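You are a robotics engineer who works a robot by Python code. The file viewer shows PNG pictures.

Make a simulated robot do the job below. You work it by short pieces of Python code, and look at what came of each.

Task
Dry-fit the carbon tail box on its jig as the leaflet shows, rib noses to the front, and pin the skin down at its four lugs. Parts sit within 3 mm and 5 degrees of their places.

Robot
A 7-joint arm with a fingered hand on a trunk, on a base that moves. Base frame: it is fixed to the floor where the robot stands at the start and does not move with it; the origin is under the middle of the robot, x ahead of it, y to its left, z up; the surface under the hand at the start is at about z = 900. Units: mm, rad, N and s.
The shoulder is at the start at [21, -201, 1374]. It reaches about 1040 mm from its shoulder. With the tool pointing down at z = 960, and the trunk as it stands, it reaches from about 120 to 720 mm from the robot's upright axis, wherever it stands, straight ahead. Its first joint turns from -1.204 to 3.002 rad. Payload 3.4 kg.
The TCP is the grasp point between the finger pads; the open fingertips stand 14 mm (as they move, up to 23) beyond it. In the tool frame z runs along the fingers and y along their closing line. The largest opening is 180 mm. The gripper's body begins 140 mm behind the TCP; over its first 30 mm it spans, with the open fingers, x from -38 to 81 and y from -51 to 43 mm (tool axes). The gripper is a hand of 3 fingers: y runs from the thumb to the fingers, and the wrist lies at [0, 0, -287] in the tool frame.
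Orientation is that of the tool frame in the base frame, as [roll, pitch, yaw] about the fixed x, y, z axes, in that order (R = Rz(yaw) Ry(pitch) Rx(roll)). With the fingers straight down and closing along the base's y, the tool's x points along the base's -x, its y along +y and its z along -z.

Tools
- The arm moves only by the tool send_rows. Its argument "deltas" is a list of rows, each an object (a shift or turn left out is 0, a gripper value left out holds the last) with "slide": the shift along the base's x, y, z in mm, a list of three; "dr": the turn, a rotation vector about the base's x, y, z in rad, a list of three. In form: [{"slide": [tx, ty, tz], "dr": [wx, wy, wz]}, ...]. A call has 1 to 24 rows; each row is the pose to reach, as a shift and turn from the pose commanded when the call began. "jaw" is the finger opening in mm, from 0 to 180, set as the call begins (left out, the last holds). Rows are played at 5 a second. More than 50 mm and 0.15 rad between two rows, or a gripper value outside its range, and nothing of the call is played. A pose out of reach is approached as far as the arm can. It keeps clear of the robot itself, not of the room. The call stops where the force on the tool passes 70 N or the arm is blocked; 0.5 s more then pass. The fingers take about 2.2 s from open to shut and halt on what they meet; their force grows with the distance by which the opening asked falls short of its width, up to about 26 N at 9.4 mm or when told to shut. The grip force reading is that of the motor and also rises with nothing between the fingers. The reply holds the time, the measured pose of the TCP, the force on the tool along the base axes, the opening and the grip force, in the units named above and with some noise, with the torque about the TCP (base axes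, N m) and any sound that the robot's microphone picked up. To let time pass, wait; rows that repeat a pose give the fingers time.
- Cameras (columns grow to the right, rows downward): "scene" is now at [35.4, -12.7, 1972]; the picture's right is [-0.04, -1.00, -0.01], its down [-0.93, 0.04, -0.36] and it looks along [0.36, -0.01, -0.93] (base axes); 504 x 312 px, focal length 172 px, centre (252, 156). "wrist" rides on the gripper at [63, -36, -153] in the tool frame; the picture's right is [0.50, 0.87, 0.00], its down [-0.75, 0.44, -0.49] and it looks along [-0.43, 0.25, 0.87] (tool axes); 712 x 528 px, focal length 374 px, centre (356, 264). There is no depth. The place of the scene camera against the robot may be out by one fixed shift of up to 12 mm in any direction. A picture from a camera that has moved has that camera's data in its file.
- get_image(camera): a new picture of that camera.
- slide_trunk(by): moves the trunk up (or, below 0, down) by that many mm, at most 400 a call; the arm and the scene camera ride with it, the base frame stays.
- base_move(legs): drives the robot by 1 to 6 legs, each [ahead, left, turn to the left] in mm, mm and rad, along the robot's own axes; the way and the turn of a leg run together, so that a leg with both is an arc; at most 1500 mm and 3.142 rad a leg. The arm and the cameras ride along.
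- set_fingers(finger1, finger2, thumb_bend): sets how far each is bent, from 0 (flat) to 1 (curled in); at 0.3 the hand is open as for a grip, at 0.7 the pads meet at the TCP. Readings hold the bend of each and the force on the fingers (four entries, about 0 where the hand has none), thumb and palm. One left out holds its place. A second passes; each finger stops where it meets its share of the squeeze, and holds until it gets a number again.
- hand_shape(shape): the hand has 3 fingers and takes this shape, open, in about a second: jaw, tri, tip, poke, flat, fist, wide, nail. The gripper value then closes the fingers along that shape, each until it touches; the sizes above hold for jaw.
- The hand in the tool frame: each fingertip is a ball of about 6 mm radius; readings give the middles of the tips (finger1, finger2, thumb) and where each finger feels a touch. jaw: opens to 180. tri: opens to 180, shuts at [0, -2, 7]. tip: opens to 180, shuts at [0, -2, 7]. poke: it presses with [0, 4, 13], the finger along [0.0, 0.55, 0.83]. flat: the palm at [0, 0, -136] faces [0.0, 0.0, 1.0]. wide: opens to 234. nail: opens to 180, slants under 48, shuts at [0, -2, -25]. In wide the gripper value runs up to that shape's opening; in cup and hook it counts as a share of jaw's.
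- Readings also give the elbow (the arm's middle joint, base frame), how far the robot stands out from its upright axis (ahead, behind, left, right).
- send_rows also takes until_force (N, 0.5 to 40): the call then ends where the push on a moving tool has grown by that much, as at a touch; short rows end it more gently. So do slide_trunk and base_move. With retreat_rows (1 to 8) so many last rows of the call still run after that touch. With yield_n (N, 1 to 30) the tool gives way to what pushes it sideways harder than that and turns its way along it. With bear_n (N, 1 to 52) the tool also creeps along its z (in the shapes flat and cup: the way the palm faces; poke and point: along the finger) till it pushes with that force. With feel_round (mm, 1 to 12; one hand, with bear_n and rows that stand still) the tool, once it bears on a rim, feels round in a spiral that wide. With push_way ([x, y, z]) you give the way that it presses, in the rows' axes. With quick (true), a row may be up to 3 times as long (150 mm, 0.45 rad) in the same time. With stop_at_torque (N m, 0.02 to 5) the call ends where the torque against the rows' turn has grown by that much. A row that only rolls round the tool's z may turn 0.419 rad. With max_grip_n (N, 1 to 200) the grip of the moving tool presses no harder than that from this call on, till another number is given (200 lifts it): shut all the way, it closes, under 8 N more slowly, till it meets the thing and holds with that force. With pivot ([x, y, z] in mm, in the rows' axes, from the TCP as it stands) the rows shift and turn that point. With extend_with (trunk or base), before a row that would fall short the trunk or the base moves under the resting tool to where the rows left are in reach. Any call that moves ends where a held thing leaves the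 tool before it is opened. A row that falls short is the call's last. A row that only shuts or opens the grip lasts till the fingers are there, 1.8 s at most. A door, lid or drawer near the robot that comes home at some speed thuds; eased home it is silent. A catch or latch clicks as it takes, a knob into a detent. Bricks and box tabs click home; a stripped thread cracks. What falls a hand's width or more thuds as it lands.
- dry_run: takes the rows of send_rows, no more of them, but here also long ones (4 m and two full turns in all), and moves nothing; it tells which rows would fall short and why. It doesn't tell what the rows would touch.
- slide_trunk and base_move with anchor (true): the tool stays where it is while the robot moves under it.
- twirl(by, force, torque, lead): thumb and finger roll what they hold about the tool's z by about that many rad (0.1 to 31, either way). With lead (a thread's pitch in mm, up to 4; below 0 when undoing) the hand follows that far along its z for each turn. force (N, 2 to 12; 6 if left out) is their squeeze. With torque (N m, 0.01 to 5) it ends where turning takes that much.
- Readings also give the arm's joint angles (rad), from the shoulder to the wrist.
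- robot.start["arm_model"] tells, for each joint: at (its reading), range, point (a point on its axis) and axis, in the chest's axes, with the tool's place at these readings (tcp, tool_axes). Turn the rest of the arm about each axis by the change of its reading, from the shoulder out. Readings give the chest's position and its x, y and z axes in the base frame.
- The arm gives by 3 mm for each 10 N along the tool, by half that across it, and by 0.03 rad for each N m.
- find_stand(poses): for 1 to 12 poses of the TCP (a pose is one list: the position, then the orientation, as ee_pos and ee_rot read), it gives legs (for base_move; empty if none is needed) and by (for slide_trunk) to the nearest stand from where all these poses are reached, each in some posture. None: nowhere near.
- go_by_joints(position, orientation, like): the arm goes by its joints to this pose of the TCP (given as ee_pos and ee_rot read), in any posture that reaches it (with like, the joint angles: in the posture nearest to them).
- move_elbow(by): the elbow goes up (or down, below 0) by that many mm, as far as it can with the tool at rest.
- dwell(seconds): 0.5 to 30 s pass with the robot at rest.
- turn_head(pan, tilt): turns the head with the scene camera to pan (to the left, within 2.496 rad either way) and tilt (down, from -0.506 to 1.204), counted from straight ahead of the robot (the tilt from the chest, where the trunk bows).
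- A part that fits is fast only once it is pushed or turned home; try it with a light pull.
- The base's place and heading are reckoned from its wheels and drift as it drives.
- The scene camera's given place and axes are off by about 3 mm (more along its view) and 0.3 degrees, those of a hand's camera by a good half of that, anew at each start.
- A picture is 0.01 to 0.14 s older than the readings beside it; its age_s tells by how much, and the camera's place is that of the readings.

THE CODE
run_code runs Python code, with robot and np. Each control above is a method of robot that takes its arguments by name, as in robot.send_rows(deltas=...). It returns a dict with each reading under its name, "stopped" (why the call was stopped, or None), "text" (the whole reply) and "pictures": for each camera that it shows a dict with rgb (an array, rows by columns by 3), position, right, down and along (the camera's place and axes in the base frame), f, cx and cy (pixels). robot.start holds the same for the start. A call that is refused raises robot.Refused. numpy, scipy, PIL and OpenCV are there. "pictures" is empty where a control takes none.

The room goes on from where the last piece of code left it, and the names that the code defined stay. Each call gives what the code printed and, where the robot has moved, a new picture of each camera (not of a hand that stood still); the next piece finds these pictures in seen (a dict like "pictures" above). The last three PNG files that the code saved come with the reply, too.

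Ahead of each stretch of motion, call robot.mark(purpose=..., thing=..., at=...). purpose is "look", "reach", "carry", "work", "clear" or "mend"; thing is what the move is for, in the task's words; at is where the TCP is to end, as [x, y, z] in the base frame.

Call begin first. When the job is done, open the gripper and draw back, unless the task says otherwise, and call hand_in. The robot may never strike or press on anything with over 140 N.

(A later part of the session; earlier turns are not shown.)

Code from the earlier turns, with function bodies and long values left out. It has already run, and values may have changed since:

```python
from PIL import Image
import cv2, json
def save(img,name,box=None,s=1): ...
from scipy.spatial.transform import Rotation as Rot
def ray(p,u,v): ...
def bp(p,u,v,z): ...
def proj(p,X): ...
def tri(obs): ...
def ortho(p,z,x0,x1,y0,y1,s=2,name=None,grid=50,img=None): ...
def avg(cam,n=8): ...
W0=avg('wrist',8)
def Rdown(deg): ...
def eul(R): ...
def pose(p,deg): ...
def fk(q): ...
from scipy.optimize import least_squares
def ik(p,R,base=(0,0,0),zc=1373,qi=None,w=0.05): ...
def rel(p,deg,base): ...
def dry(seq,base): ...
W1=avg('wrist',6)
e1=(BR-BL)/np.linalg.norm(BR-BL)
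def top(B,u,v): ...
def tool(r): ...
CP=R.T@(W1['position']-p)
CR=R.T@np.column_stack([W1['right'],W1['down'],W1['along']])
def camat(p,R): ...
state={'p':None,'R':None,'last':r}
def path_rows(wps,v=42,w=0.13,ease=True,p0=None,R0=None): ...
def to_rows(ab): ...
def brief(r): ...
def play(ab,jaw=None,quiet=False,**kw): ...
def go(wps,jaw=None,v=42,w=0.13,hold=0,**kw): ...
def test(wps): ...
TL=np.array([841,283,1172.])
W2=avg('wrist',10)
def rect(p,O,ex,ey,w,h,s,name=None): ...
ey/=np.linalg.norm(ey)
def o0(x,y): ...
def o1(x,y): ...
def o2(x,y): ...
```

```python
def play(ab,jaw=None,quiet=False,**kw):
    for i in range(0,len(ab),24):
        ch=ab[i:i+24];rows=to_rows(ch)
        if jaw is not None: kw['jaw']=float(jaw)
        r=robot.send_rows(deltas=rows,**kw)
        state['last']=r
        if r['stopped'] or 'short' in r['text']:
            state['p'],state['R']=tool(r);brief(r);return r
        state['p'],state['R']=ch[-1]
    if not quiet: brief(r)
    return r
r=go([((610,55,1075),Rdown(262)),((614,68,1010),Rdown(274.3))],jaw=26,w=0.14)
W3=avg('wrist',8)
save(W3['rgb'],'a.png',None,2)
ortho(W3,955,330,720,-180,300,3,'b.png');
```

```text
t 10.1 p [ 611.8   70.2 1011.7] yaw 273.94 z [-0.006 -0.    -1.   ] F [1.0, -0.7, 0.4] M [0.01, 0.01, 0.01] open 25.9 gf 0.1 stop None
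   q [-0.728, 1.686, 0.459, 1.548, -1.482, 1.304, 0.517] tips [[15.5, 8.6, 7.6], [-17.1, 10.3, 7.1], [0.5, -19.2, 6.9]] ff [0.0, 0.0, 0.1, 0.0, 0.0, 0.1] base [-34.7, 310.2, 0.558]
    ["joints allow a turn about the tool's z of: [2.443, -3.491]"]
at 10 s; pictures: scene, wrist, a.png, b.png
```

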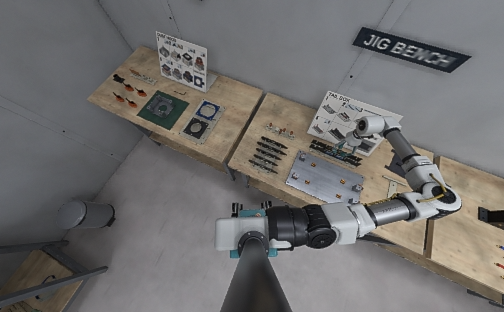

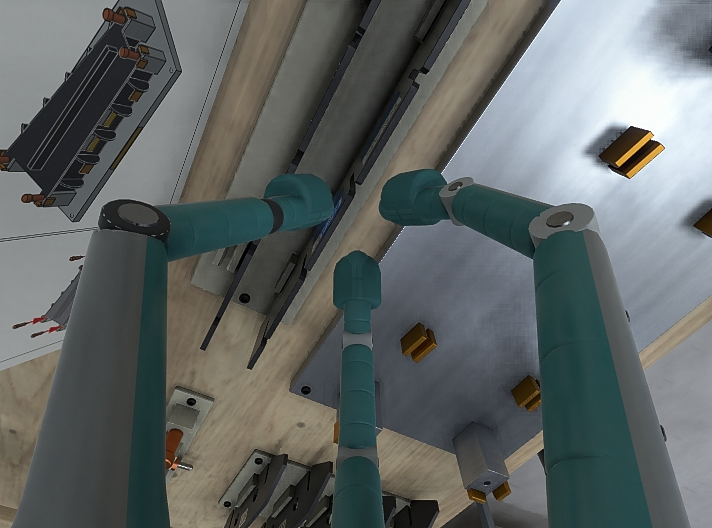

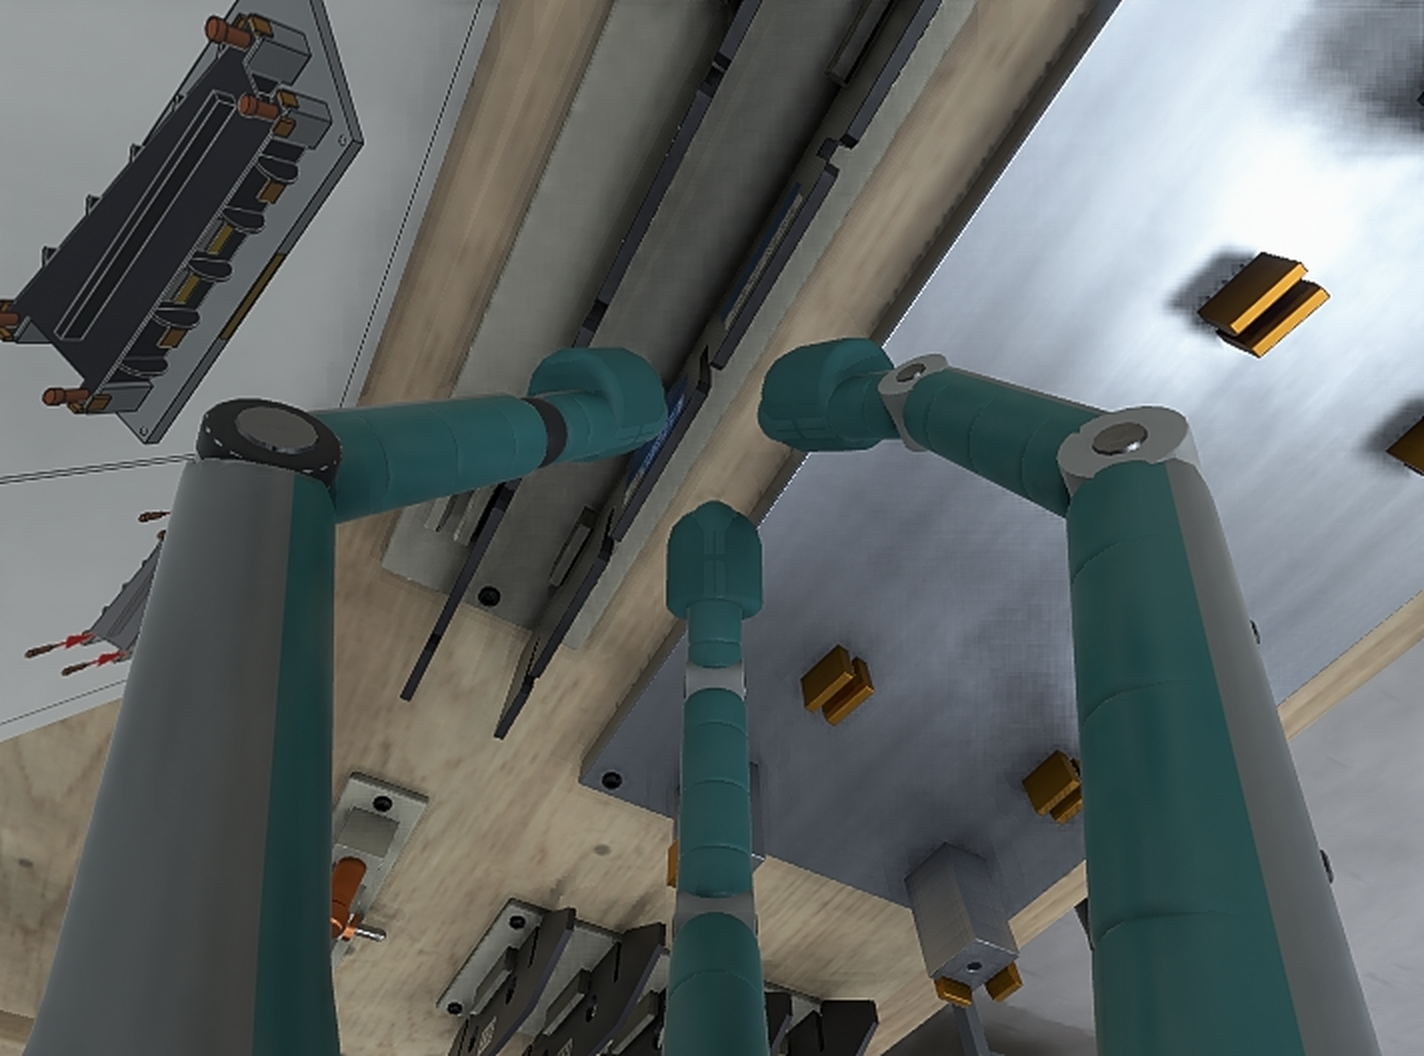

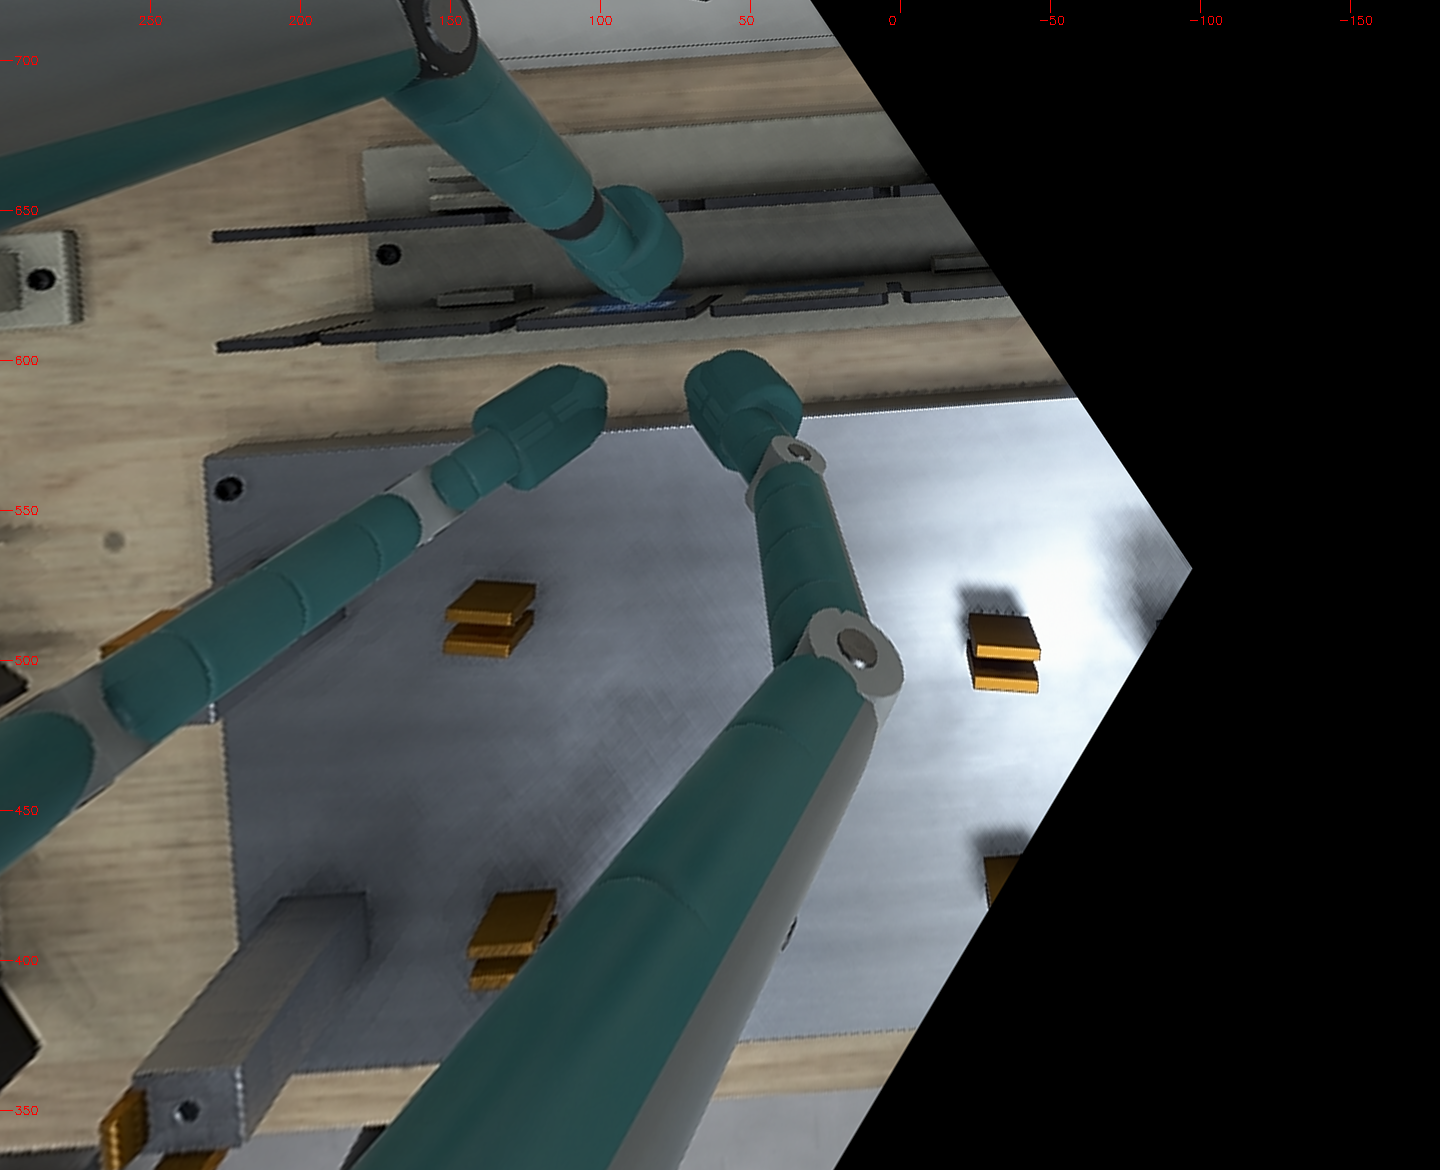

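```python
def blob(p,u,v,rad=5,show=False):
    g=p['rgb'].astype(float).mean(2)
    for it in range(4):
        x0,y0=int(round(u-rad-2)),int(round(v-rad-2));n=int(2*rad+5)
        if x0<0 or y0<0 or x0+n>g.shape[1] or y0+n>g.shape[0]: return u,v
        w=g[y0:y0+n,x0:x0+n];Y,X=np.mgrid[y0:y0+n,x0:x0+n]+0.5
        d=np.hypot(X-u,Y-v);bg=np.median(w[(d>rad-0.5)&(d<rad+1.5)]);lo=np.percentile(w[d<rad*0.6],40)
        m=np.clip((bg*0.8+lo*0.2-w)/((bg-lo)*0.6+1e-6),0,1)*(d<rad)
        u,v=(m*X).sum()/m.sum(),(m*Y).sum()/m.sum()
    return u,v
V={'W0':W0,'W1':W1,'W2':W2,'W3':W3}
OBS=[]
def add(view,name,u,v,rad=0):
    if rad: u2,v2=blob(V[view],u,v,rad)
    else: u2,v2=u,v
    OBS.append((view,name,u2,v2,0.3 if rad else 0.7))
    if np.hypot(u2-u,v2-v)>1.2: print('moved',view,name,round(u2-u,1),round(v2-v,1))
for n,(x,y),rad in [('sFL',(1015,1085),4),('hFL',(1116,1088),0),('sFR',(100,716),4.5),('sNR',(455,123),5),('hNR',(479,361),4),('hFR',(321,603),4),('sPin',(1007,1263),3.5)]:
    add('W0',n,350+x/4.5,130+y/4.5,rad)
for n,(x,y),rad in [('sFL',(567,337),5),('hFL',(584,283),5),('sNL',(877,127),6),('hNL',(791,138),5.5),('sPin',(541,489),4.5),('sRibNR',(957,331),5),('sRibNL',(1012,450),4.5)]:
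    add('W1',n,x/2,y/2,rad)
for n,(x,y),rad in [('sFL',(611,780),6.5),('sPin',(382,803),6),('hNL',(973,966),0),('sSpar',(489,596),7),('sRibFR',(516,922),5.5),('sRibFL',(455,1008),4.5)]:
    add('W3',n,x/2,y/2,rad)
def mosaic(items,name,half=22,s=7,cols=5):
    tiles=[]
    for p,u,v,lab in items:
        M=np.array([[s,0,half*s-(u-0.5)*s-0.5],[0,s,half*s-(v-0.5)*s-0.5]])
        t=cv2.warpAffine(p['rgb'],M,(2*half*s,2*half*s),flags=cv2.INTER_CUBIC)
        t=(255*(t/255.)**0.7).astype(np.uint8)
        cv2.drawMarker(t,(half*s,half*s),(255,0,0),cv2.MARKER_CROSS,9,1);cv2.putText(t,lab,(3,14),0,0.5,(255,255,0),1);tiles.append(t)
    while len(tiles)%cols: tiles.append(np.zeros_like(tiles[0]))
    Image.fromarray(np.vstack([np.hstack(tiles[i:i+cols]) for i in range(0,len(tiles),cols)])).save(name)
mosaic([(V[a],u,v,a+n) for a,n,u,v,_ in OBS],'a.png',half=16,s=8)
save(W3['rgb'],'b.png',(380,100,712,430),4)
save((255*(W3['rgb']/255.)**0.6).astype(np.uint8),'c.png',(190,0,480,380),3.3)
```

```text
at 10 s; pictures: a.png, b.png, c.png
```

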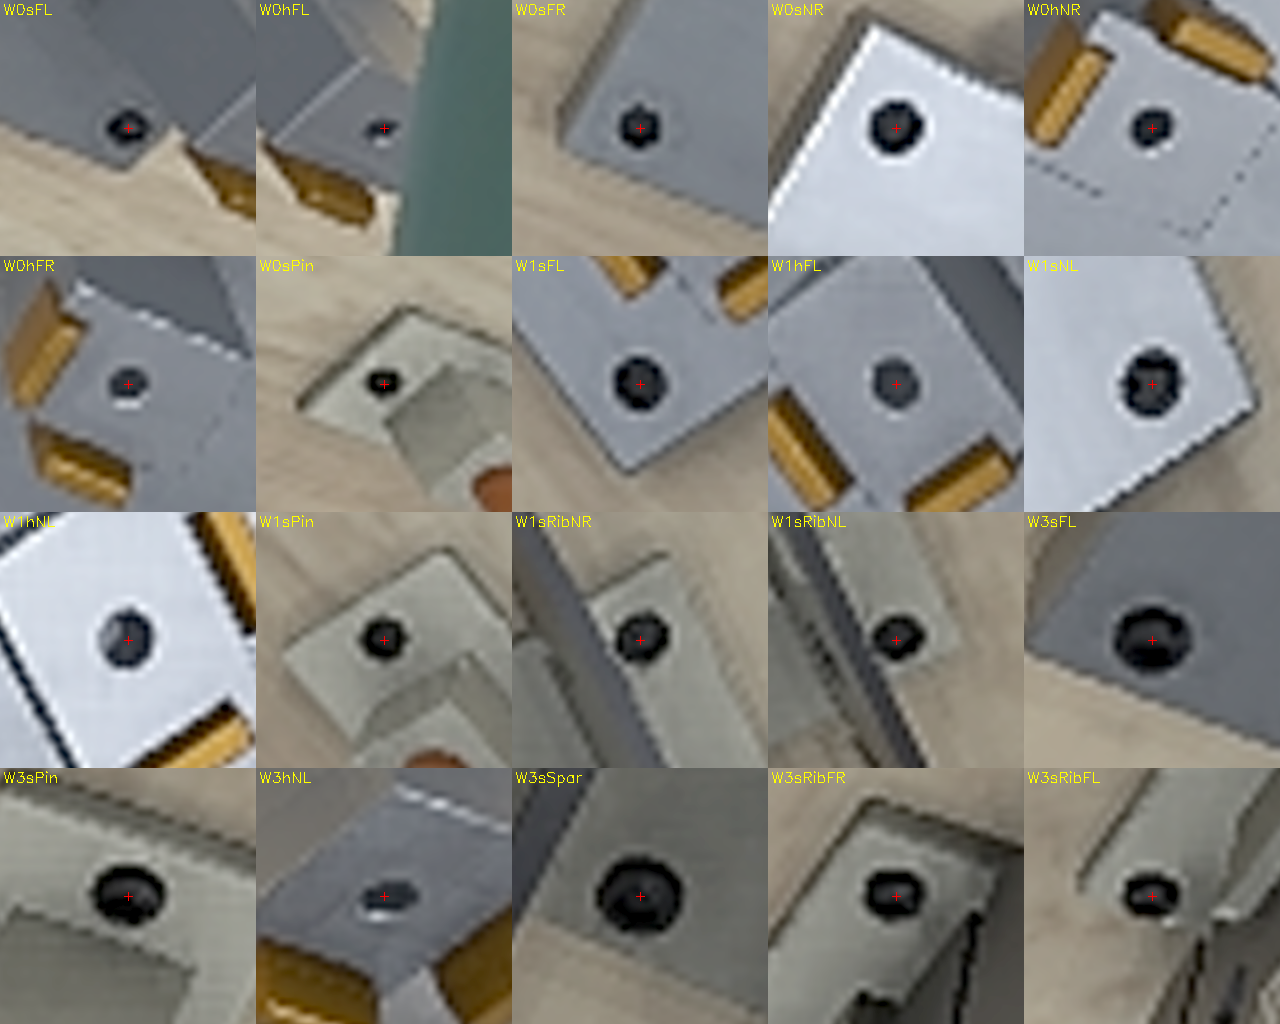

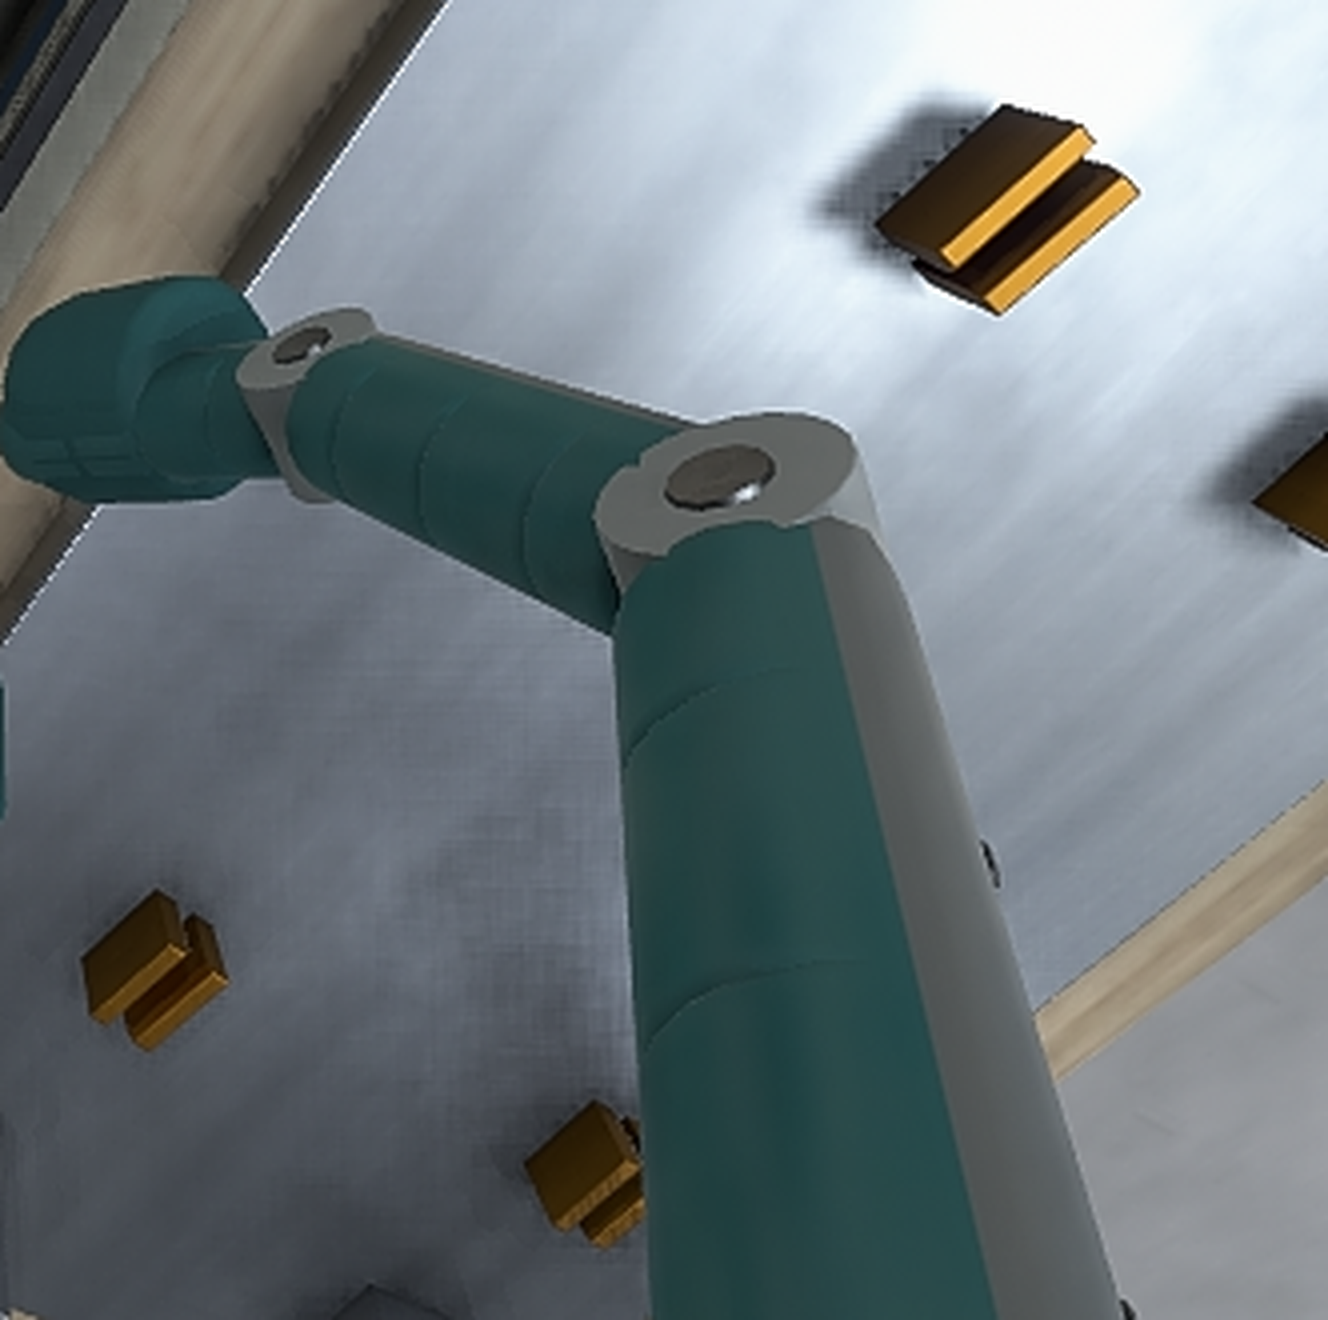

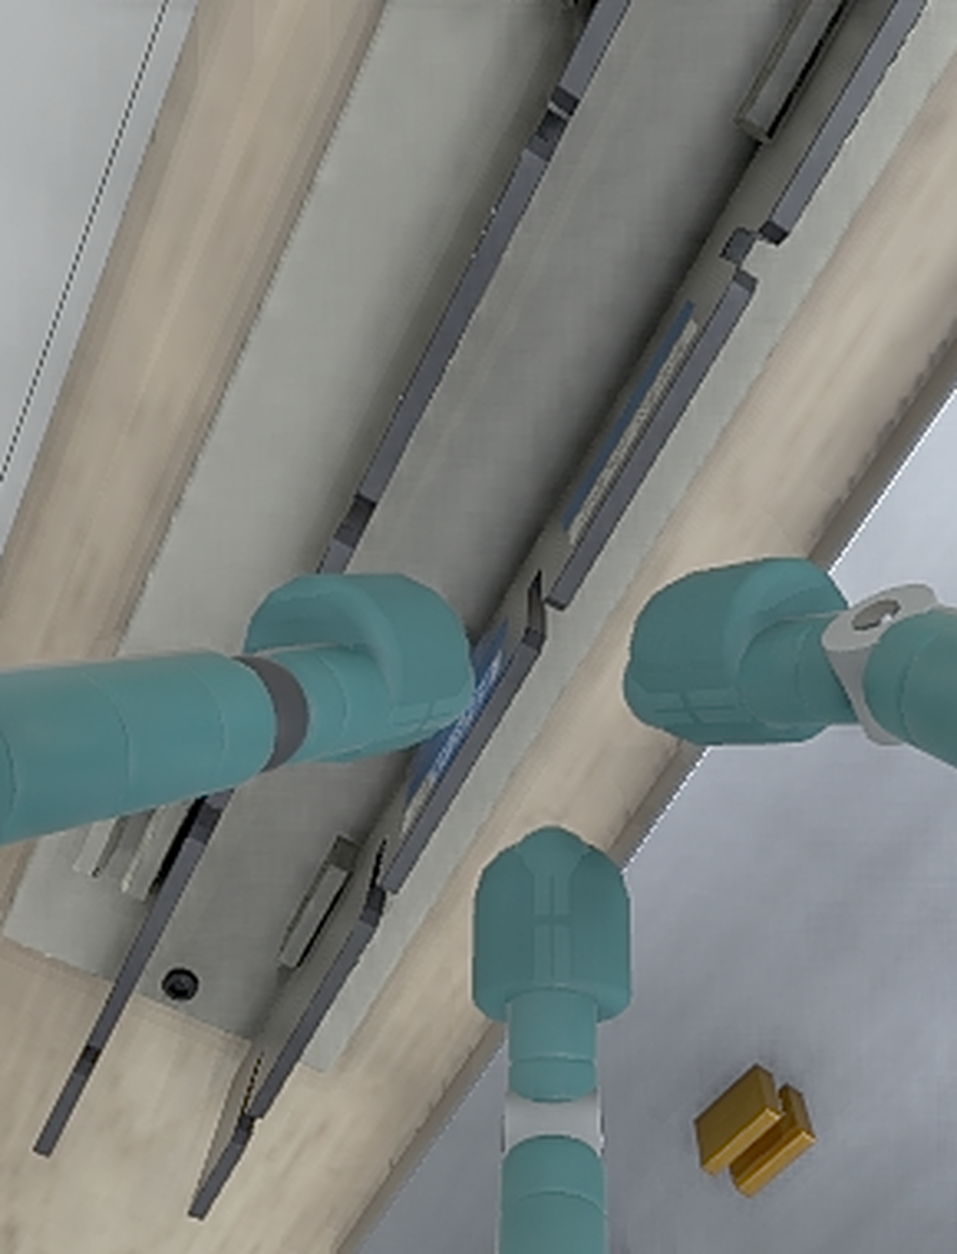

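```python
def corr(p,h,dv=None):
    M=np.column_stack([p['right'],p['down'],p['along']]);pos=p['position']+M@h[:3]
    M=M@Rot.from_rotvec(h[3:6]).as_matrix()
    if dv is not None:
        pos=pos+dv[:3];M=Rot.from_rotvec(dv[3:6]).as_matrix()@M
    q=dict(p);q.update(position=pos,right=M[:,0],down=M[:,1],along=M[:,2]);return q
LOOSE={'W0':(2,0.004)}
def BA(verbose=True,prior=None):
    global H,DV,PTS,VC
    names=sorted({o[1] for o in OBS});names=[n for n in names if sum(o[1]==n for o in OBS)>1]
    views=sorted({o[0] for o in OBS});ob=[o for o in OBS if o[1] in names]
    X0=np.array([tri([(V[o[0]],o[2],o[3]) for o in ob if o[1]==n])[0] for n in names])
    def un(x): return x[:6]*[1,1,1,.001,.001,.001],x[6:6+6*len(views)].reshape(-1,6)*[1,1,1,.001,.001,.001],x[6+6*len(views):].reshape(-1,3)
    def f(x):
        h,dv,X=un(x);C={v:corr(V[v],h,dv[i]) for i,v in enumerate(views)}
        res=[(proj(C[o[0]],X[names.index(o[1])])-[o[2],o[3]])/o[4] for o in ob]
        pr=[h[:3]/1.7,h[3:]/0.003]
        for i,v in enumerate(views):
            a,b=LOOSE.get(v,(0.35,0.0007));pr+=[dv[i,:3]/[a,a,0.35],dv[i,3:]/[0.0007,0.0007,b]]
        return np.concatenate(res+pr)
    s=least_squares(f,np.r_[np.zeros(6+6*len(views)),X0.ravel()],loss='soft_l1',f_scale=2)
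    H,dv,X=un(s.x);DV=dict(zip(views,dv));PTS=dict(zip(names,X));VC={v:corr(V[v],H,DV.get(v)) for v in V}
    if verbose:
        print('H',H[:3].round(2),(H[3:]*1000).round(2),'sd',np.sqrt(np.diag(np.linalg.inv(s.jac.T@s.jac))[:6]).round(2))
        for v in views: print(v,DV[v][:3].round(2),(DV[v][3:]*1000).round(1))
        for n in names: print(n,PTS[n].round(1),[(o[0],(proj(VC[o[0]],PTS[n])-[o[2],o[3]]).round(1).tolist()) for o in ob if o[1]==n])
def o3(x,y): return (380+x/4,100+y/4)
add('W3','cRL',*o3(163,996));add('W1','cRL',200+331/5.5,367/5.5);add('W0','cRL',350+911/4.5,130+925/4.5)
add('W3','cRR',*o3(1040,221));add('W0','cRR',350+501/4.5,130+672/4.5)
add('W3','rearTL',190+197/3.3,1216/3.3);add('W2','rearTL',300+1398/4.5,979/4.5);add('W1','rearTL',428/2,351/2);add('W0','rearTL',350+869/4.5,130+1235/4.5)
add('W3','frontTL',190+43/3.3,1152/3.3);add('W2','frontTL',300+1229/4.5,1043/4.5);add('W1','frontTL',384/2,381/2);add('W0','frontTL',350+806/4.5,130+1290/4.5)
add('W2','frontTR',300+68/4.5,48/4.5);add('W0','frontTR',350+88/4.5,130+1032/4.5)
BA()
p3,R3=tool(state['last'])
o=rect(W3,p3+R3@np.array([0,-100,-110.]),R3[:,1],R3[:,2],130,135,6)
for a in range(-100,31,10):
    cv2.line(o,((a+100)*6,0),((a+100)*6,810),(255,255,0) if a else (255,0,0),1);cv2.putText(o,str(a),((a+100)*6+2,12),0,0.4,(255,0,0))
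for a in range(-110,26,10):
    cv2.line(o,(0,(a+110)*6),(780,(a+110)*6),(255,255,0) if a else (255,0,0),1);cv2.putText(o,str(a),(2,(a+110)*6-2),0,0.4,(255,0,0))
Image.fromarray(o).save('a.png')
```

```text
H [0.01 0.04 2.65] [-1.25 -0.86 -2.03] sd [0.97 1.31 1.07 2.26 1.98 1.74]
W0 [0.91 1.37 0.02] [ 0.1 -0.  -0.8]
W1 [-0.18  0.11 -0.08] [ 0.2  0.4 -0.1]
W2 [ 0.17 -0.21 -0.09] [-0.4 -0.1 -0.3]
W3 [-0.01  0.05  0.16] [0.2 0.  0.2]
cRL [491.3 156.9 928.6] [('W3', [-0.3, -0.2]), ('W1', [0.3, -0.6]), ('W0', [0.3, 0.6])]
cRR [478.7 -39.8 928.9] [('W3', [0.0, 0.0]), ('W0', [-0.1, -0.0])]
frontTL [640.  231.2 952.5] [('W3', [-0.2, 0.2]), ('W2', [-0.2, -0.4]), ('W1', [0.2, -0.2]), ('W0', [0.2, 0.1])]
frontTR [663.2 -88.3 953. ] [('W2', [-0.1, 0.1]), ('W0', [0.1, -0.2])]
hFL [496.6 238.9 962.8] [('W0', [-0.3, 0.3]), ('W1', [0.1, -0.0])]
hNL [361.6 228.6 961.6] [('W1', [-0.0, 0.1]), ('W3', [0.8, -0.2])]
rearTL [603.2 229.1 953.2] [('W3', [-0.2, 0.3]), ('W2', [-0.5, -0.3]), ('W1', [0.5, -0.3]), ('W0', [0.2, 0.0])]
sFL [537.1 267.3 912.9] [('W0', [-0.1, -0.0]), ('W1', [0.0, 0.0]), ('W3', [0.0, 0.0])]
sPin [619.3 354.5 904.1] [('W0', [0.0, -0.1]), ('W1', [-0.0, 0.0]), ('W3', [-0.0, 0.0])]
at 10 s; pictures: a.png
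```

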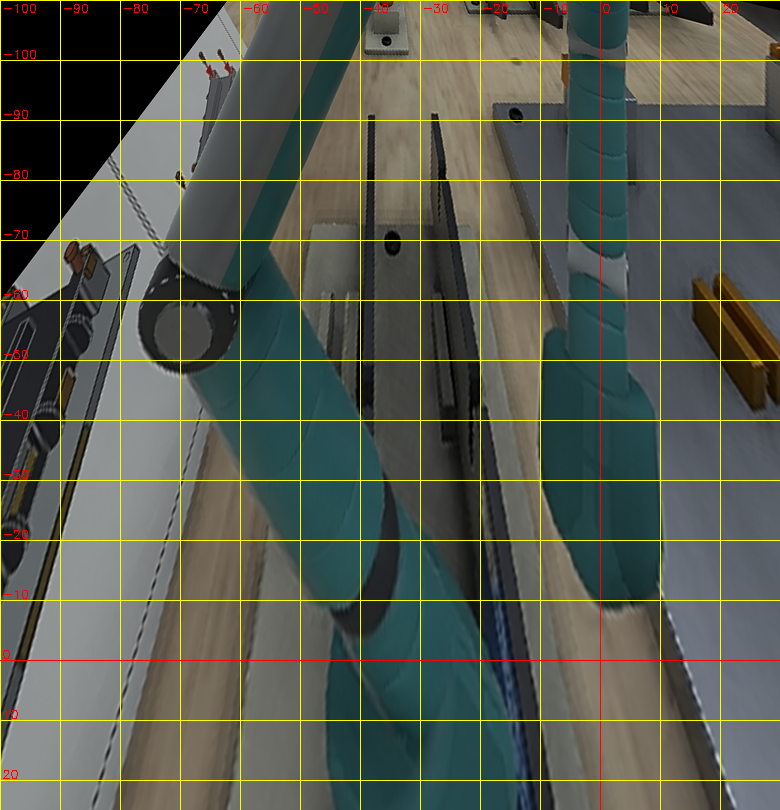

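```python
def sync(r=None):
    r=r or state['last'];state['p'],state['R']=tool(r)
sync()
robot.mark(purpose='reach',thing='front spar',at=[648.7,71.2,947])
r=go([((648.7,71.2,978),Rdown(274.2))],jaw=30,v=22,hold=1)
W4=avg('wrist',6);V['W4']=W4
def gam(p,g=0.6):
    q=dict(p);q['rgb']=(255*(p['rgb']/255.)**g).astype(np.uint8);return q
C=corr(W4,H)
o=ortho(gam(C),953,590,680,-20,250,5.5,None,grid=10)
p,R=tool(r)
for t in r['fingertips']:
    X=p+R@np.array(t);cv2.circle(o,(int((250-X[1])*5.5),int((680-X[0])*5.5)),33,(255,0,0),1)
Image.fromarray(o).save('a.png')
```

```text
t 11.3 p [650.   69.9 976.8] yaw 274.51 z [-0.002  0.005 -1.   ] F [0.8, 0.4, 0.6] M [-0.03, 0.01, -0.02] open 30.1 gf 0.1 stop None
   q [-0.913, 1.836, 0.426, 1.393, -1.3, 1.108, 0.407] tips [[18.4, 10.4, 6.9], [-18.8, 11.2, 6.6], [-0.7, -21.6, 7.3]] ff [0.0, 0.0, 0.0, 0.0, 0.0, 0.1] base [-34.7, 310.2, 0.558]
    ["joints allow a turn about the tool's z of: [3.491, -3.316]"]
at 11 s; pictures: scene, wrist, a.png
```

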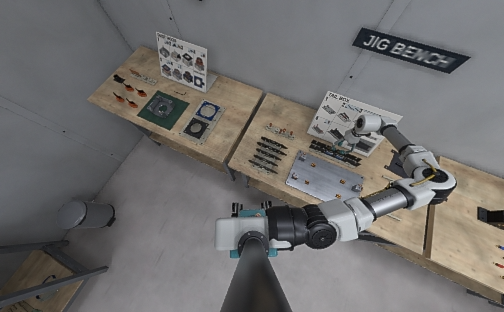

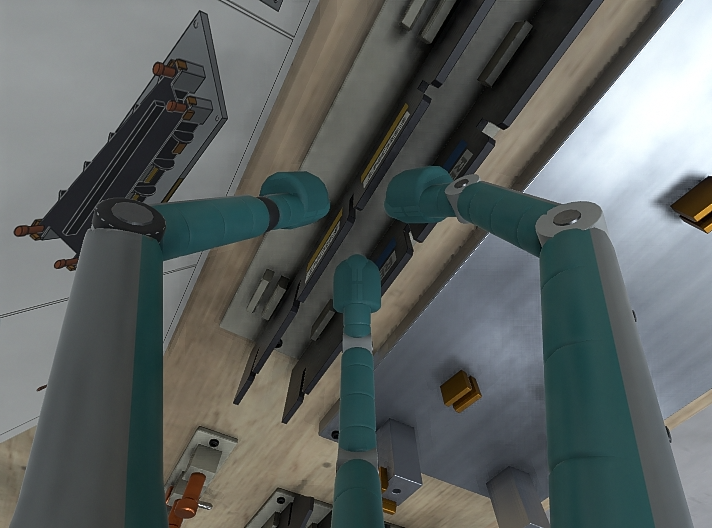

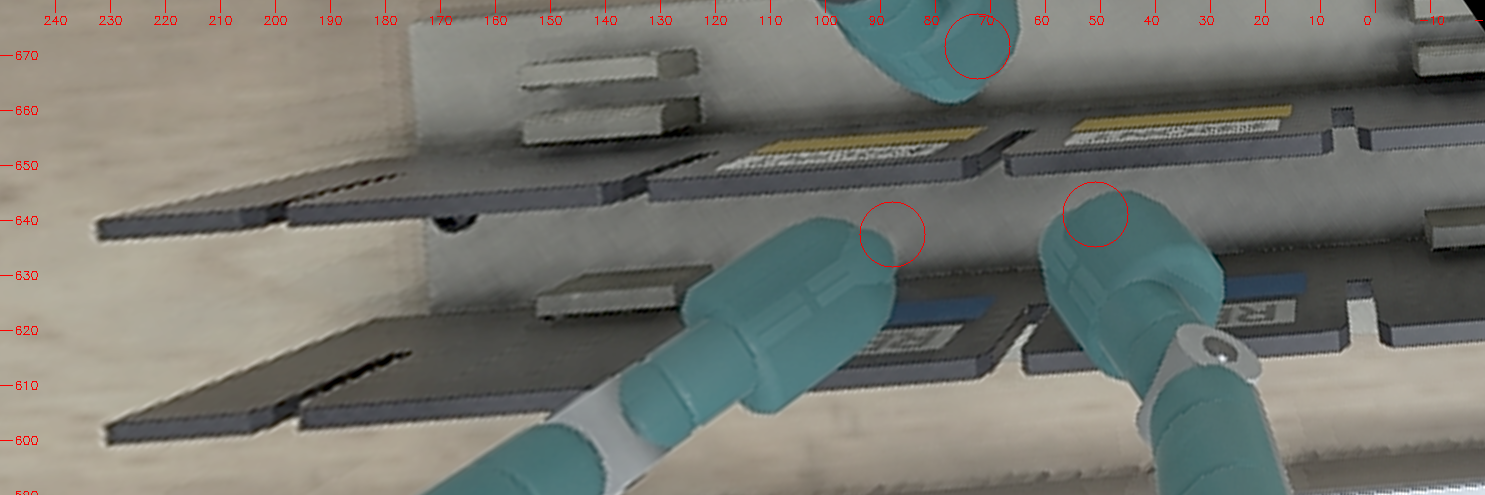

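```python
p,R=tool(r)
print(R.T@(W4['position']-p),R.T@np.column_stack([W4['right'],W4['down'],W4['along']]))
print(R3.T@(W3['position']-p3))
print(r['chest position'],r['chest axes'])
def auto(view,names,rads,d=None):
    C=corr(V[view],H)
    for n,rad in zip(names,rads):
        u,v=proj(C,PTS[n] if n in PTS else d[n]);add(view,n,u,v,rad)
auto('W4',['sPin'],[6.5])
add('W4','frontTL',237.2,403.7);add('W4','rearTL',285,423)
add('W4','cRL',468,391.5)
mosaic([(V[a],u,v,a+n) for a,n,u,v,_ in OBS if a=='W4' or n in('frontTL','rearTL','cRL')],'a.png',half=16,s=8)
BA()
im=gam(W4)['rgb'];im=cv2.resize(im[140:340,230:480],None,fx=5,fy=5,interpolation=cv2.INTER_CUBIC)
C=corr(W4,H)
for t in r['fingertips']:
    X=p+R@np.array(t);u,v=proj(C,X);rr=6*C['f']/((X-C['position'])@C['along']);cv2.circle(im,(int((u-230)*5),int((v-140)*5)),int(rr*5),(255,0,0),1)
Image.fromarray(im).save('b.png')
```

```text
[  62.40038754  -34.99160958 -154.0698507 ] [[ 4.99668376e-01 -7.54736055e-01 -4.25250707e-01]
 [ 8.66219023e-01  4.35716707e-01  2.44659943e-01]
 [ 5.81245543e-04 -4.90639154e-01  8.71427896e-01]]
[  62.86562103  -37.23016892 -150.01056034]
[-27.8, 304.0, 1372.8] [[0.8496, 0.5274, -0.0042], [-0.5274, 0.8496, 0.0067], [0.0071, -0.0035, 1.0]]
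moved W4 sPin 1.5 1.8
H [-1.05  0.38  2.52] [-1.29 -0.63 -0.32] sd [0.97 1.32 1.06 2.26 1.99 1.68]
W0 [0.67 2.18 0.04] [ 0.2 -0.1 -0.3]
W1 [-0.11  0.01 -0.04] [ 0.   0.2 -0.2]
W2 [ 0.14 -0.17 -0.07] [-0.3 -0.1 -0.2]
W3 [-0.54 -0.18  0.39] [0.5 0.3 1.1]
W4 [ 0.45  0.29 -0.28] [-0.3 -0.2 -0.7]
cRL [491.6 155.9 928.9] [('W3', [0.6, -1.8]), ('W1', [0.3, -1.5]), ('W0', [-0.2, -0.0]), ('W4', [-4.0, 5.3])]
cRR [478.8 -39.2 929.8] [('W3', [-0.0, -0.1]), ('W0', [0.3, 0.0])]
frontTL [639.8 230.1 954.5] [('W3', [0.2, 0.5]), ('W2', [-0.1, -0.4]), ('W1', [-0.0, -0.4]), ('W0', [0.4, 0.1]), ('W4', [-0.5, -0.3])]
frontTR [663.2 -88.5 954. ] [('W2', [-0.1, 0.1]), ('W0', [0.1, -0.2])]
hFL [497.2 238.4 964.2] [('W0', [-0.3, 0.4]), ('W1', [0.1, -0.0])]
hNL [362.5 228.3 963. ] [('W1', [-0.0, 0.2]), ('W3', [1.0, -0.3])]
rearTL [603.3 228.3 955. ] [('W3', [0.0, 0.5]), ('W2', [-0.5, -0.2]), ('W1', [0.4, -0.3]), ('W0', [0.3, 0.2]), ('W4', [-0.1, -0.3])]
sFL [537.6 266.8 914.5] [('W0', [-0.1, 0.0]), ('W1', [0.0, 0.1]), ('W3', [0.1, 0.0])]
sPin [619.5 353.3 906.1] [('W0', [0.0, -0.0]), ('W1', [-0.1, 0.0]), ('W3', [-0.1, 0.3]), ('W4', [0.1, -0.3])]
at 11 s; pictures: a.png, b.png
```

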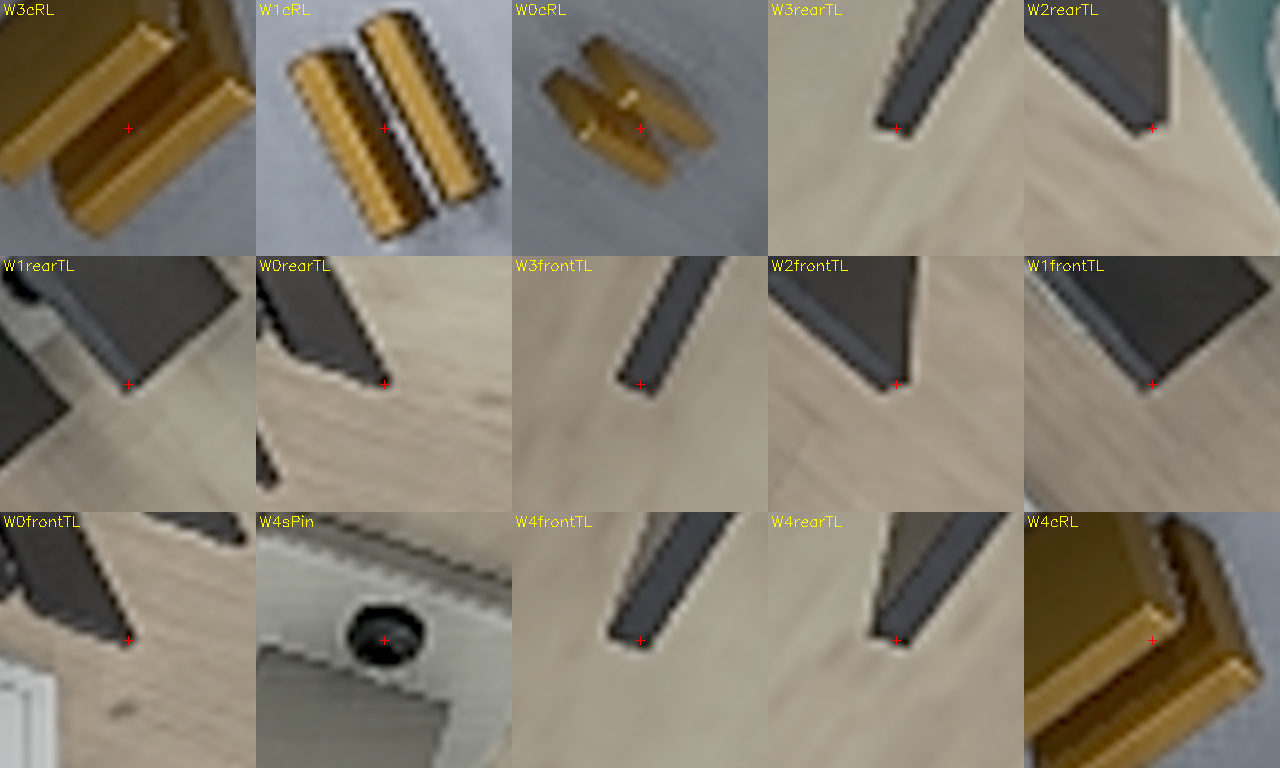

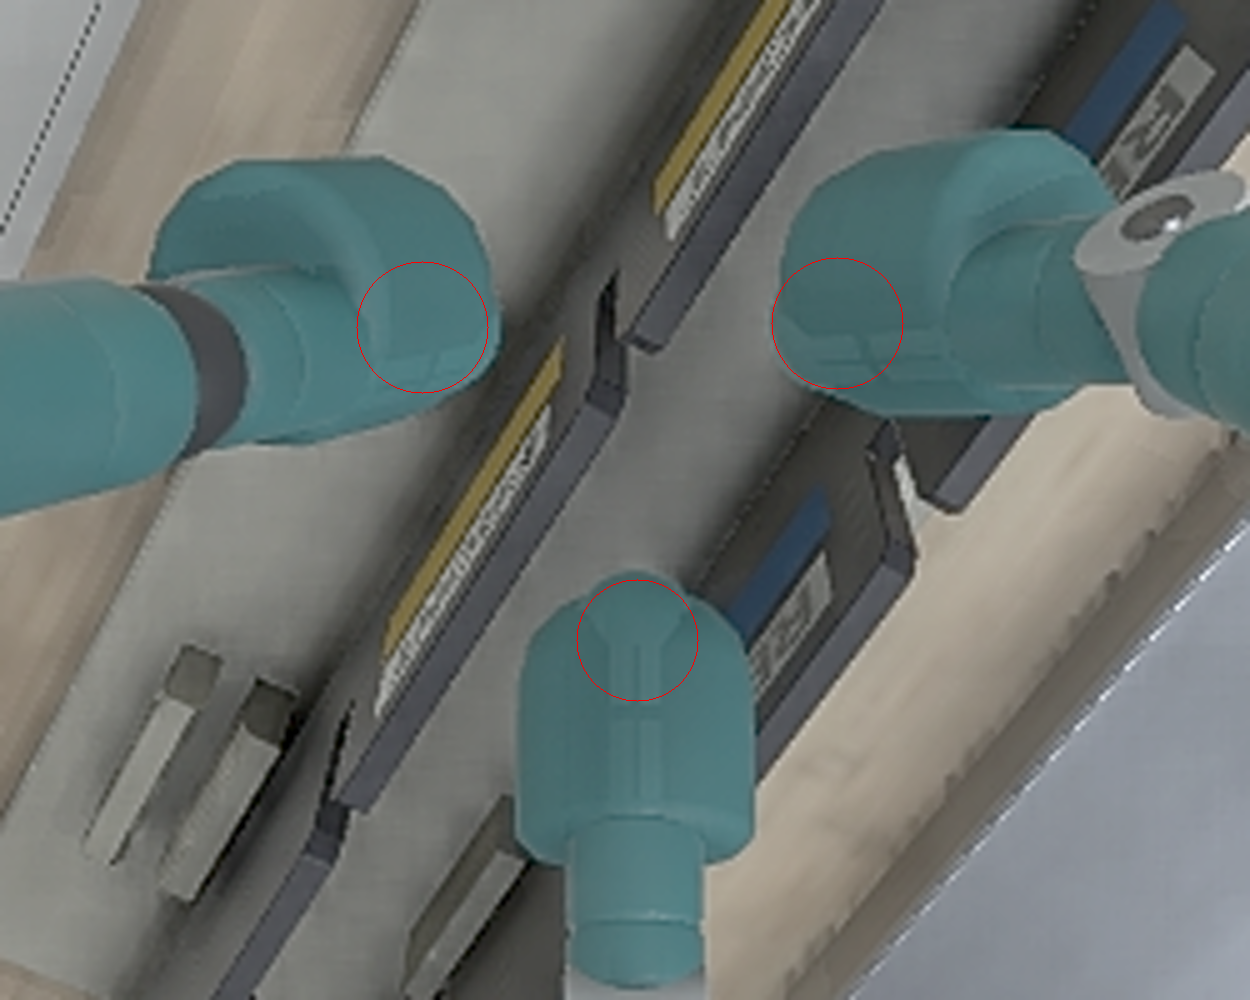

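```python
MOUNT=[]
def note_mount(r):
    if 'wrist' in r.get('pictures',{}):
        c=r['pictures']['wrist'];p,R=tool(r)
        MOUNT.append((R.T@(c['position']-p),R.T@np.column_stack([c['right'],c['down'],c['along']])))
note_mount(robot.start);note_mount(r)
print(r['pictures']['wrist']['position'],W4['position'])
MOUNT.append((CP,CR));MOUNT.append((R3.T@(W3['position']-p3),R3.T@np.column_stack([W3['right'],W3['down'],W3['along']])))
for a,b in MOUNT: print(a.round(1),Rot.from_matrix(b).as_rotvec().round(4))
def mount():
    a=np.mean([m[0] for m in MOUNT],0);a=np.clip(a,[62.5,-36.5,-153.5],[63.5,-35.5,-152.5])
    return a,Rot.from_matrix(np.array([m[1] for m in MOUNT])).mean().as_matrix()
def toolc(c):
    a,b=mount();M=Rot.from_matrix(np.column_stack([c['right'],c['down'],c['along']])).as_matrix();R=M@b.T
    return c['position']-R@a,R
for k in V:
    p_,R_=toolc(V[k]);print(k,p_.round(1),np.degrees(np.arctan2(R_[1,0],R_[0,0])).round(2)%360,R_[:,2].round(4))
OBS[:]=[o for o in OBS if not(o[0]=='W4' and o[1]=='cRL')]
OBS[:]=[o for o in OBS if not(o[0]=='W3' and o[1]=='cRL')]
add('W3','cRL',420.6,347.3)
BA()
```

```text
Traceback (most recent call last):
  File "code19", line 8, in <module>
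    print(r['pictures']['wrist']['position'],W4['position'])
          ~~~~~~~~~~~~~^^^^^^^^^
KeyError: 'wrist'
at 11 s; pictures: none, as the robot has not moved
```

```python
MOUNT=[]
def note_mount(r,c):
    p,R=tool(r)
    MOUNT.append((R.T@(c['position']-p),R.T@np.column_stack([c['right'],c['down'],c['along']])))
note_mount(robot.start,W0);note_mount(r,W4)
MOUNT.append((CP,CR));MOUNT.append((R3.T@(W3['position']-p3),R3.T@np.column_stack([W3['right'],W3['down'],W3['along']])))
for a,b in MOUNT: print(a.round(1),Rot.from_matrix(b).as_rotvec().round(4))
def mount():
    a=np.mean([m[0] for m in MOUNT],0);a=np.clip(a,[62.5,-36.5,-153.5],[63.5,-35.5,-152.5])
    return a,Rot.from_matrix(np.array([m[1] for m in MOUNT])).mean().as_matrix()
def toolc(c):
    a,b=mount();M=Rot.from_matrix(np.column_stack([c['right'],c['down'],c['along']])).as_matrix();R=M@b.T
    return c['position']-R@a,R
for k in V:
    p_,R_=toolc(V[k]);print(k,p_.round(1),np.degrees(np.arctan2(R_[1,0],R_[0,0])).round(2)%360,R_[:,2].round(4))
g=robot.get_image(camera='wrist');print(g['text'],g['taken'],[robot.get_image(camera='wrist')['pictures']['wrist']['position'] for i in range(4)])
OBS[:]=[o for o in OBS if not(o[0]=='W4' and o[1]=='cRL')]
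OBS[:]=[o for o in OBS if not(o[0]=='W3' and o[1]=='cRL')]
add('W3','cRL',420.6,347.3)
BA()
```

```text
[  63.2  -37.1 -152. ] [-0.466  -0.2677  1.0236]
[  62.4  -35.  -154.1] [-0.4643 -0.2689  1.0235]
[  61.6  -36.8 -153.5] [-0.4678 -0.2661  1.0229]
[  62.9  -37.2 -150. ] [-0.4648 -0.2708  1.0233]
W0 [ 363.2 -287.  1249.5] 179.9 [-5.0e-04  2.2e-03 -1.0e+00]
W1 [ 424.7  258.3 1250.4] 211.9 [-2.e-03 -1.e-04 -1.e+00]
W2 [ 588.9    2.1 1162.2] 191.91 [ 0.558   0.0026 -0.8299]
W3 [ 612.8   70.2 1009.2] 273.9 [-0.0039  0.0012 -1.    ]
W4 [648.7  69.9 978.3] 274.49 [-6.0e-04  4.7e-03 -1.0e+00]
taken  [array([ 690.1,    9.7, 1130.5]), array([ 690.1,    9.7, 1130.5]), array([ 690.1,    9.7, 1130.5]), array([ 690.1,    9.7, 1130.5])]
H [-0.59  0.12  2.4 ] [-1.36 -0.48 -1.  ] sd [0.95 1.31 1.05 2.26 1.96 1.68]
W0 [0.78 1.81 0.02] [ 0.1 -0.  -0.5]
W1 [-0.14  0.04 -0.09] [ 0.1  0.3 -0.2]
W2 [ 0.15 -0.18 -0.07] [-0.3 -0.1 -0.2]
W3 [-0.6   0.08  0.36] [0.5 0.5 0.7]
W4 [ 0.54  0.   -0.19] [-0.3 -0.4 -0.4]
cRL [491.6 156.6 928.6] [('W1', [0.3, -0.6]), ('W0', [-0.1, 0.3]), ('W3', [-0.4, 0.1])]
cRR [478.5 -39.5 929.6] [('W3', [-0.0, -0.1]), ('W0', [0.2, 0.0])]
frontTL [639.4 230.3 954. ] [('W3', [0.3, 0.3]), ('W2', [-0.1, -0.4]), ('W1', [0.0, -0.4]), ('W0', [0.3, 0.1]), ('W4', [-0.7, -0.1])]
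frontTR [662.9 -88.4 953.7] [('W2', [-0.1, 0.1]), ('W0', [0.1, -0.2])]
hFL [496.7 238.5 964. ] [('W0', [-0.3, 0.4]), ('W1', [0.1, -0.0])]
hNL [362.  228.3 962.9] [('W1', [-0.0, 0.2]), ('W3', [0.9, -0.3])]
rearTL [602.9 228.4 954.6] [('W3', [0.2, 0.3]), ('W2', [-0.5, -0.2]), ('W1', [0.4, -0.4]), ('W0', [0.3, 0.1]), ('W4', [-0.3, -0.1])]
sFL [537.1 266.9 914.2] [('W0', [-0.1, 0.0]), ('W1', [0.0, 0.1]), ('W3', [0.0, 0.0])]
sPin [619.  353.6 905.7] [('W0', [0.0, -0.1]), ('W1', [-0.1, -0.0]), ('W3', [0.0, 0.2]), ('W4', [-0.0, -0.2])]
at 11 s; pictures: none, as the robot has not moved
```

```python
def look(name,n=5):
    c=avg('wrist',n);V[name]=c;note_mount(state['last'],c)
    p,R=toolc(c);state['p'],state['R']=p,R
    print(name,'tool',p.round(1),'yaw',(np.degrees(np.arctan2(R[1,0],R[0,0]))%360).round(2),R[:,2].round(4))
    return corr(c,H)
state['p'],state['R']=toolc(W4)
r=go([((647.4,70.2,945),Rdown(274.25))],v=12,until_force=4)
if not r['stopped']:
    r=play([(state['p'],state['R'])]*2,jaw=0)
C=look('W5')
save(gam(C)['rgb'],'a.png',None,2)
```

```text
t 13.2 p [647.   69.8 944.1] yaw 274.63 z [ 0.004 -0.005 -1.   ] F [-0.8, -0.7, 0.1] M [0.02, -0.03, -0.01] open 30.1 gf 0.1 stop None
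   q [-0.988, 1.89, 0.365, 1.374, -1.236, 0.984, 0.394] tips [[18.4, 10.4, 6.9], [-18.8, 11.2, 6.6], [-0.7, -21.6, 7.3]] ff [0.0, 0.1, 0.0, 0.1, 0.0, 0.0] base [-34.7, 310.2, 0.558]
    ["joints allow a turn about the tool's z of: [3.491, -3.316]"]
t 15.0 p [647.9  69.3 944.6] yaw 274.63 z [ 0.004 -0.005 -1.   ] F [1.2, -0.2, 0.4] M [0.0, 0.01, 0.0] open 3.0 gf 14.3 stop None
   q [-0.99, 1.892, 0.367, 1.372, -1.234, 0.983, 0.393] tips [[3.5, 3.3, 5.4], [-4.3, 1.5, 6.7], [-0.2, -4.8, 5.5]] ff [0.1, 0.0, 0.0, 0.1, 0.0, 0.1] base [-34.7, 310.2, 0.558]
    ['mean force: [-0.05, -0.06, 0.13]', "joints allow a turn about the tool's z of: [3.491, -3.316]"]
W5 tool [648.1  70.7 944.2] yaw 274.56 [ 0.0035 -0.0028 -1.    ]
at 15 s; pictures: scene, wrist, a.png
```

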